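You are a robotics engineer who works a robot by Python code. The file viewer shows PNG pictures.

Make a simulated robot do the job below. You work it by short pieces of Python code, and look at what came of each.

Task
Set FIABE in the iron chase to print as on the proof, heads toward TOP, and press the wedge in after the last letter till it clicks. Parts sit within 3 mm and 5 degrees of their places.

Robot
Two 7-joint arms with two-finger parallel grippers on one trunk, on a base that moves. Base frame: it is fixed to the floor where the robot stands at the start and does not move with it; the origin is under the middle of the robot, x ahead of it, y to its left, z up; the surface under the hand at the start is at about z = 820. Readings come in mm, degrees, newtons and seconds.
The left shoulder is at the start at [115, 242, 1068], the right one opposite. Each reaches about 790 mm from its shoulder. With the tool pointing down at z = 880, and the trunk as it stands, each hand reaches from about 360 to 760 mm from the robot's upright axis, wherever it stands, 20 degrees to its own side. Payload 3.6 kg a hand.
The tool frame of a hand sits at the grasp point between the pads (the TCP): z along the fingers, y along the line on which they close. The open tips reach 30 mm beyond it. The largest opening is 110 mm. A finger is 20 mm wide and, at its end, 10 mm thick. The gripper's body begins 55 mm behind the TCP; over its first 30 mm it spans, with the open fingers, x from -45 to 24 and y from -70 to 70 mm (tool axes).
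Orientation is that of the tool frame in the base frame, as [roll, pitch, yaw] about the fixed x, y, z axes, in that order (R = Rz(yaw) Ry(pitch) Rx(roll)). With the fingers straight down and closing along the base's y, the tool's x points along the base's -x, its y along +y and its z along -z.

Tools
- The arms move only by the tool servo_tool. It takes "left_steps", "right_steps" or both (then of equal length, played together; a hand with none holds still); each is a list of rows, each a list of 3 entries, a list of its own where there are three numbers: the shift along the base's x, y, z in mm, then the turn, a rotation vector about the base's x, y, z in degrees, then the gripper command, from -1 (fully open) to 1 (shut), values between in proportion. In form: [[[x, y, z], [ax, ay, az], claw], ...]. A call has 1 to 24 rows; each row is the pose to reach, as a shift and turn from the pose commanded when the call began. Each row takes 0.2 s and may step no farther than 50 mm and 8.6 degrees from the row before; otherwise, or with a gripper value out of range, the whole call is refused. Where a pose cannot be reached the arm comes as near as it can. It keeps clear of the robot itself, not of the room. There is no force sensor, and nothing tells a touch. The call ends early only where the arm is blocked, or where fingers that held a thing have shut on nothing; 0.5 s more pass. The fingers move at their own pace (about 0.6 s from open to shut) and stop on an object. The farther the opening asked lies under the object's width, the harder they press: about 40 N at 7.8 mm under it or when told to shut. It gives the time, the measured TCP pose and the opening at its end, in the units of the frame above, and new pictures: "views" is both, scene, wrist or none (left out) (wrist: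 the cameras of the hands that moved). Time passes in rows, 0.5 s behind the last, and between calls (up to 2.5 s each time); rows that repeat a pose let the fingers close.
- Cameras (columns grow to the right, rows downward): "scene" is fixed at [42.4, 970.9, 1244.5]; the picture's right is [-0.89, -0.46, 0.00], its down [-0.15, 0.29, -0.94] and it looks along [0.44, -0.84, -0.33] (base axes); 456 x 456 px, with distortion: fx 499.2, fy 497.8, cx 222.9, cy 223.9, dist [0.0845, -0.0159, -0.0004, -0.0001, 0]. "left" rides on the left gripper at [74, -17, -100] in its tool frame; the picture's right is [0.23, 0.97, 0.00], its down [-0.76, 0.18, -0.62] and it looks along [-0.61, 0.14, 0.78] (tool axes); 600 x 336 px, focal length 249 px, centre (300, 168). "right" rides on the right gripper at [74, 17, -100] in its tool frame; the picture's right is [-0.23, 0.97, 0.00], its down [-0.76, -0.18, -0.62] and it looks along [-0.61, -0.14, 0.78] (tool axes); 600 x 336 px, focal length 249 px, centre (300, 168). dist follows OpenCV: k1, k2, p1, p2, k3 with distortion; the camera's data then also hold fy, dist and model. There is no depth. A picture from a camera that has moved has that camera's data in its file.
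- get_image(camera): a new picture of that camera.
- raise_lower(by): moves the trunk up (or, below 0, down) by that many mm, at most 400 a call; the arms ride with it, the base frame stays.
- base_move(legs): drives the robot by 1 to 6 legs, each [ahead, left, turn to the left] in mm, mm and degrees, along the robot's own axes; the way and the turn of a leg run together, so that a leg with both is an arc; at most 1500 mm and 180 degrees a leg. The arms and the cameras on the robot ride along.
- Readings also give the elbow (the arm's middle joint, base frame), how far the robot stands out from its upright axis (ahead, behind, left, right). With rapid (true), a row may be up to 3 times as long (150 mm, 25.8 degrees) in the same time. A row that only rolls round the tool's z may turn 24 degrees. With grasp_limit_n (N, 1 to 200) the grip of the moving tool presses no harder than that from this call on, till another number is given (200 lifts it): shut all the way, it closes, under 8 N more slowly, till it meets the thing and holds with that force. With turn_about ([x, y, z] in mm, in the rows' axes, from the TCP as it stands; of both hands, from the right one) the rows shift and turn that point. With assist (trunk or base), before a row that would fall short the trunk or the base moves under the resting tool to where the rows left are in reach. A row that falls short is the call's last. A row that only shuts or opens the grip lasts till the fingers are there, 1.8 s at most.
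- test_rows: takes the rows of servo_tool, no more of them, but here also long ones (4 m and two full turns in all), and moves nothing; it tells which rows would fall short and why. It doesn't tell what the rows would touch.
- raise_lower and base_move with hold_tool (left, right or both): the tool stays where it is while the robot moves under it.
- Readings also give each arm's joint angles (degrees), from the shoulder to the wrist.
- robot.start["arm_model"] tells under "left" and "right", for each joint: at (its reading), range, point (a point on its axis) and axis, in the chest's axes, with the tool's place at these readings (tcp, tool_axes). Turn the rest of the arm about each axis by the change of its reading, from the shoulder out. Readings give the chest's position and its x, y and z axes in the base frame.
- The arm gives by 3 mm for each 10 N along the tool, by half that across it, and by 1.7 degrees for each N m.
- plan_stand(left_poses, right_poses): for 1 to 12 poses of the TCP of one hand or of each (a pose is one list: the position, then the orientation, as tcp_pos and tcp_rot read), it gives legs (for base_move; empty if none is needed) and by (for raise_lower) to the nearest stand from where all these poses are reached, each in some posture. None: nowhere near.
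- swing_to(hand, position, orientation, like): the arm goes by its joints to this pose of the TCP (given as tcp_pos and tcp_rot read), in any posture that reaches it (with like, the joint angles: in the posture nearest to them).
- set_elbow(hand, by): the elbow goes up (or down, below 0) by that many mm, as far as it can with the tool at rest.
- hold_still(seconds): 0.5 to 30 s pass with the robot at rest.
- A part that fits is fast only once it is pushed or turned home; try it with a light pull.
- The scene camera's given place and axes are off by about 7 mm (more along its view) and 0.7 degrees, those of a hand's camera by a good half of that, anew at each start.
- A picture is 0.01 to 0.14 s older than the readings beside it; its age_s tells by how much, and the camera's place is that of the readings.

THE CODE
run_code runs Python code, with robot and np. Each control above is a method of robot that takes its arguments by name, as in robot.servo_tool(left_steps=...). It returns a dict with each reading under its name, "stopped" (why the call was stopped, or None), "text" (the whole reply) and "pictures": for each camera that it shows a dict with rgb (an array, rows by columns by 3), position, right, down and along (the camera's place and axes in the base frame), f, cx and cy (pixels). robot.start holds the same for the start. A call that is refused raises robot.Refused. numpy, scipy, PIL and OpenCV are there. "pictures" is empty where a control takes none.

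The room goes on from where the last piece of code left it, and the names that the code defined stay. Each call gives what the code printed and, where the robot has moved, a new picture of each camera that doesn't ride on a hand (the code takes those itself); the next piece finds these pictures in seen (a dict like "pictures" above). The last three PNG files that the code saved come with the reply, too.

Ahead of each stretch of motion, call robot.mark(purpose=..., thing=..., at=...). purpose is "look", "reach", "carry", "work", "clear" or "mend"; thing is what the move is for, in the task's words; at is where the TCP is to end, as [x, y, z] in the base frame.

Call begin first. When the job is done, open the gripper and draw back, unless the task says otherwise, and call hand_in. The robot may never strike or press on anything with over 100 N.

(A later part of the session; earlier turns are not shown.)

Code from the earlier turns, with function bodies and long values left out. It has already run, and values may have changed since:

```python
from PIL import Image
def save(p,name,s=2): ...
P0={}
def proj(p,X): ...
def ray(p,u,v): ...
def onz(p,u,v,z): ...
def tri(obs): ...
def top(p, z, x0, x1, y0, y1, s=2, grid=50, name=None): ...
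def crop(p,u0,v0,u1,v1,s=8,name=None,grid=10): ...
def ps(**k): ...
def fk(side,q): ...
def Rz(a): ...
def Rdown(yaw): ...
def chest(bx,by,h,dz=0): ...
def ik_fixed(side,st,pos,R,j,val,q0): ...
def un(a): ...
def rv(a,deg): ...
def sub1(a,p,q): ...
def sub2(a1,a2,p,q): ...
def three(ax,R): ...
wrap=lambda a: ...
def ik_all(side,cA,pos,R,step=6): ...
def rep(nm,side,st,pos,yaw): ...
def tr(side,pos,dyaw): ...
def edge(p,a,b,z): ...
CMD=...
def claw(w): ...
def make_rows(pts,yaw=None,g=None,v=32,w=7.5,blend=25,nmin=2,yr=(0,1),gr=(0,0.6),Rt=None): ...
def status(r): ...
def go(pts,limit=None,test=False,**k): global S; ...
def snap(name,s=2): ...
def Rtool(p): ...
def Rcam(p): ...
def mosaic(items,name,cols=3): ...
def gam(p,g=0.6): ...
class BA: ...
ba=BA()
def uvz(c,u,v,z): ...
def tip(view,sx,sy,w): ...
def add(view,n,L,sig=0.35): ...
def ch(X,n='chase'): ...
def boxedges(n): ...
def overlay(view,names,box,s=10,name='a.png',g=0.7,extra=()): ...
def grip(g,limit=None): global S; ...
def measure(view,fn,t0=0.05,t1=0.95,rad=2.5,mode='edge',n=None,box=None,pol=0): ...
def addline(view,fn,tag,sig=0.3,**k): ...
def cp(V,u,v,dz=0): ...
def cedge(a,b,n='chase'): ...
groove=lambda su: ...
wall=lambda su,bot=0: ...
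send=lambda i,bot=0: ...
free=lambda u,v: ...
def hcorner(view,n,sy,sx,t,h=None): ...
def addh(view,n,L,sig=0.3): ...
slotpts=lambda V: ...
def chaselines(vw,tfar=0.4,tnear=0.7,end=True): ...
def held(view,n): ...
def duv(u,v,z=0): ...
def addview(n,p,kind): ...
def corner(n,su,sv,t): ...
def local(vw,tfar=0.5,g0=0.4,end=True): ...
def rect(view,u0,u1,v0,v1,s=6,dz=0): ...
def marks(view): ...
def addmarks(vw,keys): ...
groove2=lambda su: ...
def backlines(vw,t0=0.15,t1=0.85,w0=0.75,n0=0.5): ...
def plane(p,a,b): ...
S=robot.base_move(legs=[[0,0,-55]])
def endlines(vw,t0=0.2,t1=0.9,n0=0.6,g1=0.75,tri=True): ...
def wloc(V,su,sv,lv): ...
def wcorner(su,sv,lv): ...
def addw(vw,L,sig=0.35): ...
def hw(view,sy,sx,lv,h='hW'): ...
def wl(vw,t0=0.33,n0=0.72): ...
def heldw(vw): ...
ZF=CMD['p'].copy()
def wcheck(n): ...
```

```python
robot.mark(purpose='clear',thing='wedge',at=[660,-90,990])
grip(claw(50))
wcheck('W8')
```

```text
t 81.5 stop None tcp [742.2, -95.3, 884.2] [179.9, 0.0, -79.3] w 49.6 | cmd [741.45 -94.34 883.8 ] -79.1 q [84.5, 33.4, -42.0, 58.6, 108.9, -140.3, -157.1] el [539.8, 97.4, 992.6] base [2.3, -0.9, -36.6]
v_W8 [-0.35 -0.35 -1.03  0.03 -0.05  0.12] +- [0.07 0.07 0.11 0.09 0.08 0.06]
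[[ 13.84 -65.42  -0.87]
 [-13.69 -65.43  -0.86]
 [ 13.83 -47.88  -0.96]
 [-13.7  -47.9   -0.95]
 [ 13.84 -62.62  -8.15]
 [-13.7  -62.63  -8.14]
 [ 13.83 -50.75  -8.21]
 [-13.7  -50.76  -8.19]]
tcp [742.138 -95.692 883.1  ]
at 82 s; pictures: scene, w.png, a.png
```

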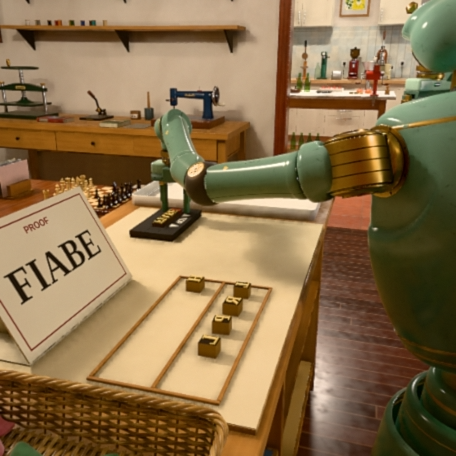

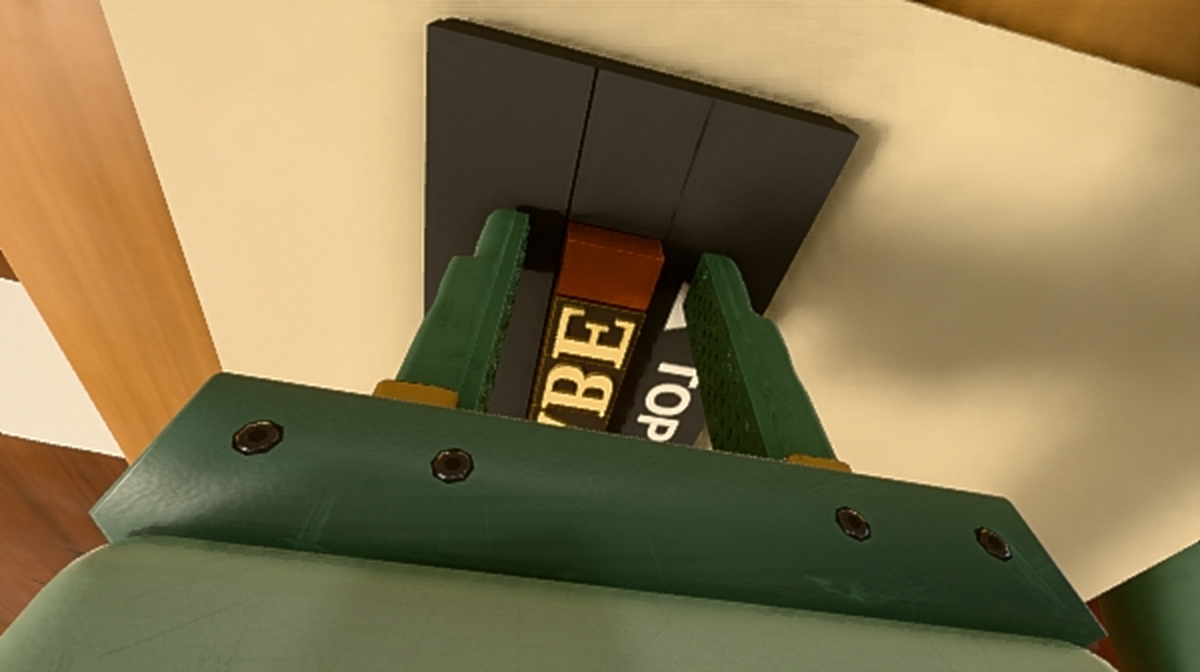

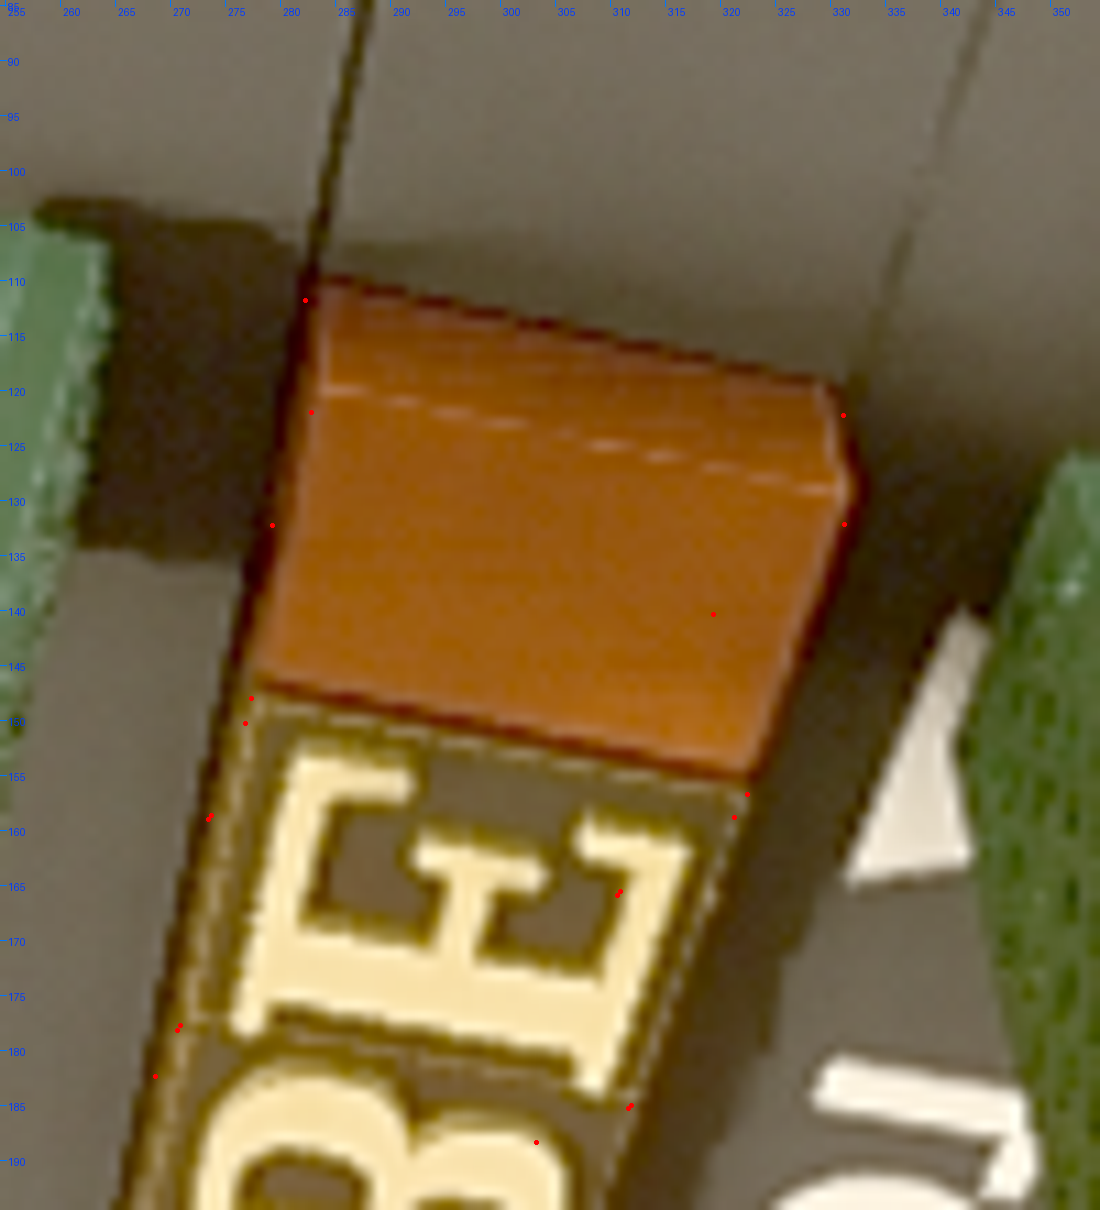

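```python
robot.mark(purpose='clear',thing='wedge',at=[690,-75,1000])
c=CMD['p'].copy()
go([[c[0],c[1],925],[690,-75,1000]],g=-1.0,v=28,blend=20)
p=snap('END'); ba.addview('END',p,'left')
addmarks('END',['tri-','tri+','Oh','T']); ba.solve(free=['v_END'],show=9)
im=rect('END',-60,60,-112,112,6,dz=11.5)[0]
Image.fromarray(np.vstack([im,im[:,::-1]])).save('a.png')
now=robot.get_image(camera='scene')['pictures']['scene']
mosaic([(P0['scene'],0,160,340,456,2),(now,0,160,340,456,2)],'b.png',2)
```

```text
t 83.6 stop None tcp [689.8, -74.9, 999.3] [179.9, 0.0, -79.3] w 109.9 | cmd [ 690.  -75. 1000.] -79.1 q [108.3, 47.0, -71.5, 75.4, 143.0, -143.0, -138.6] el [548.3, 155.7, 1091.3] base [2.3, -0.9, -36.6]
END tri- (np.float64(244.8), np.float64(-33.08), np.float64(-43.9))
END tri+ (np.float64(246.6), np.float64(-33.1), np.float64(42.91))
END Oh (np.float64(72.4), np.float64(-36.73), np.float64(-1.59))
END T (np.float64(98.5), np.float64(-38.94), np.float64(-17.23))
rms 0.5552844626172848
at 84 s; pictures: scene, w.png, a.png, b.png
```

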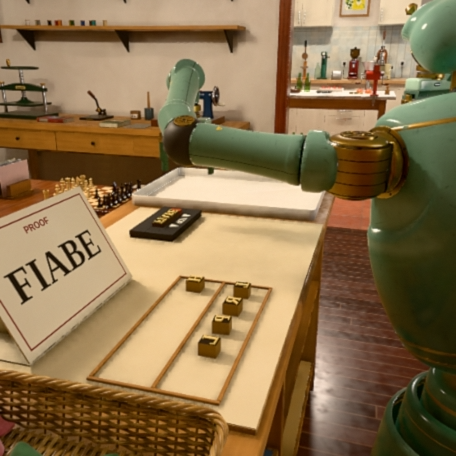

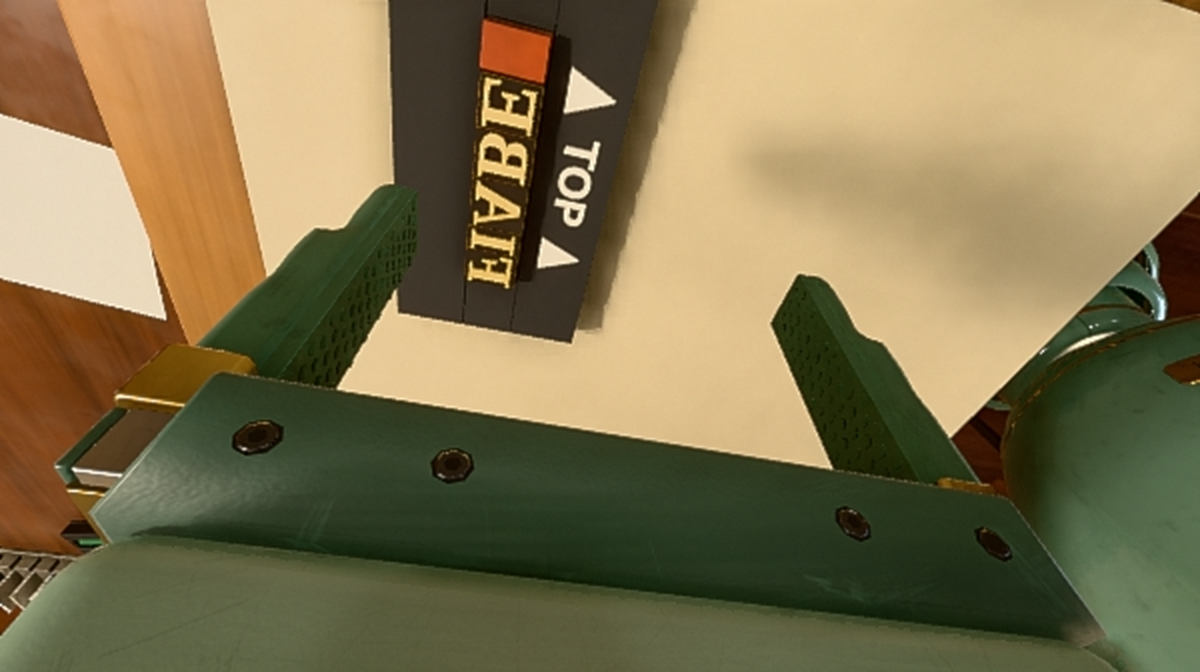

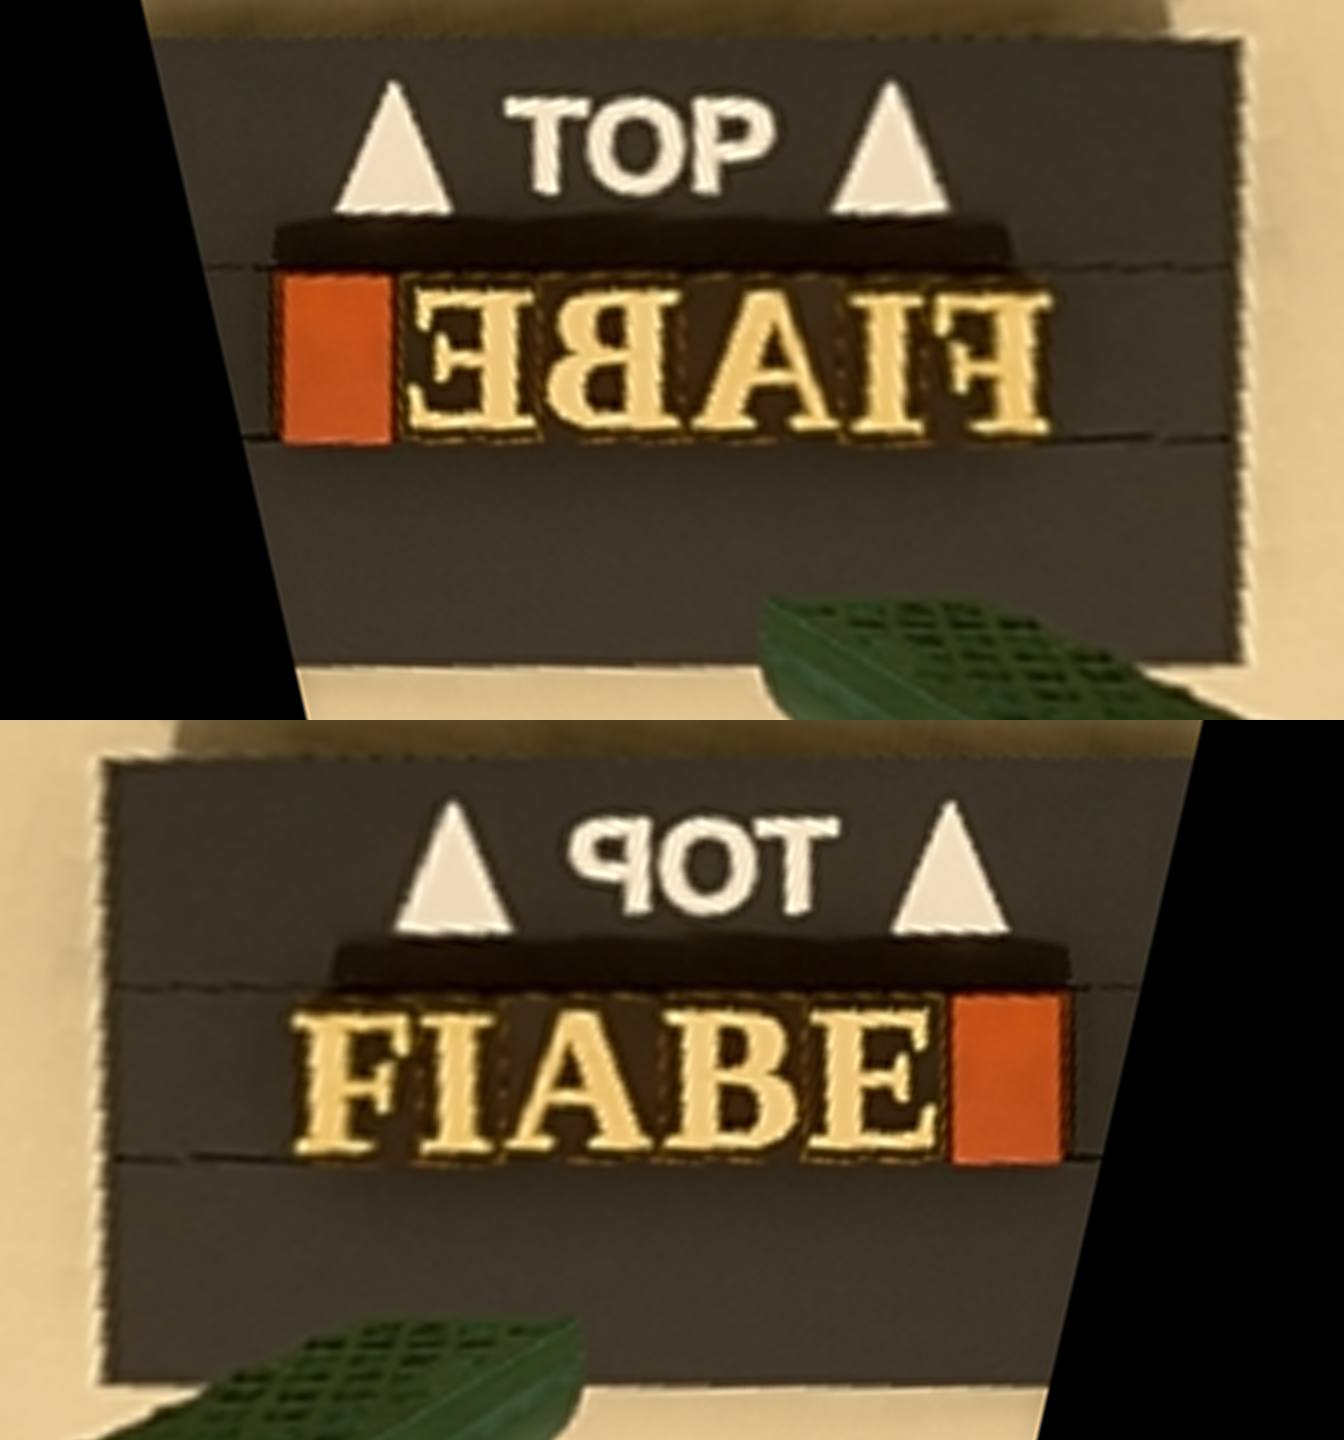

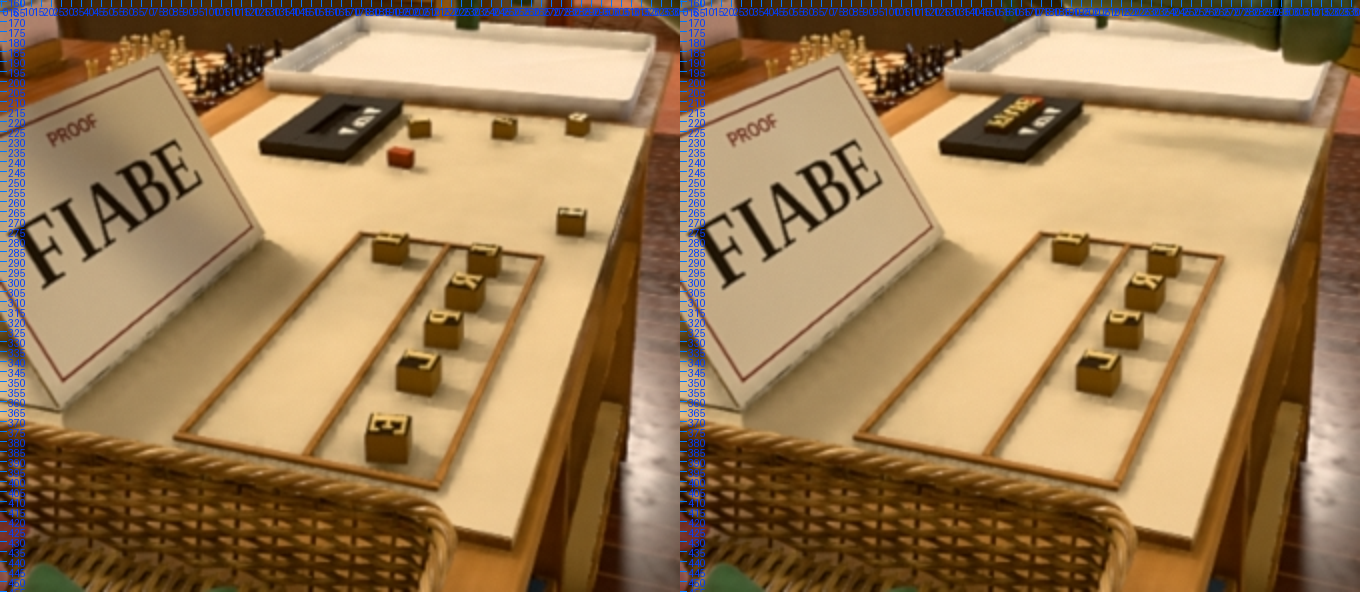

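Request:
hand_in()

```text
Handed in.
```

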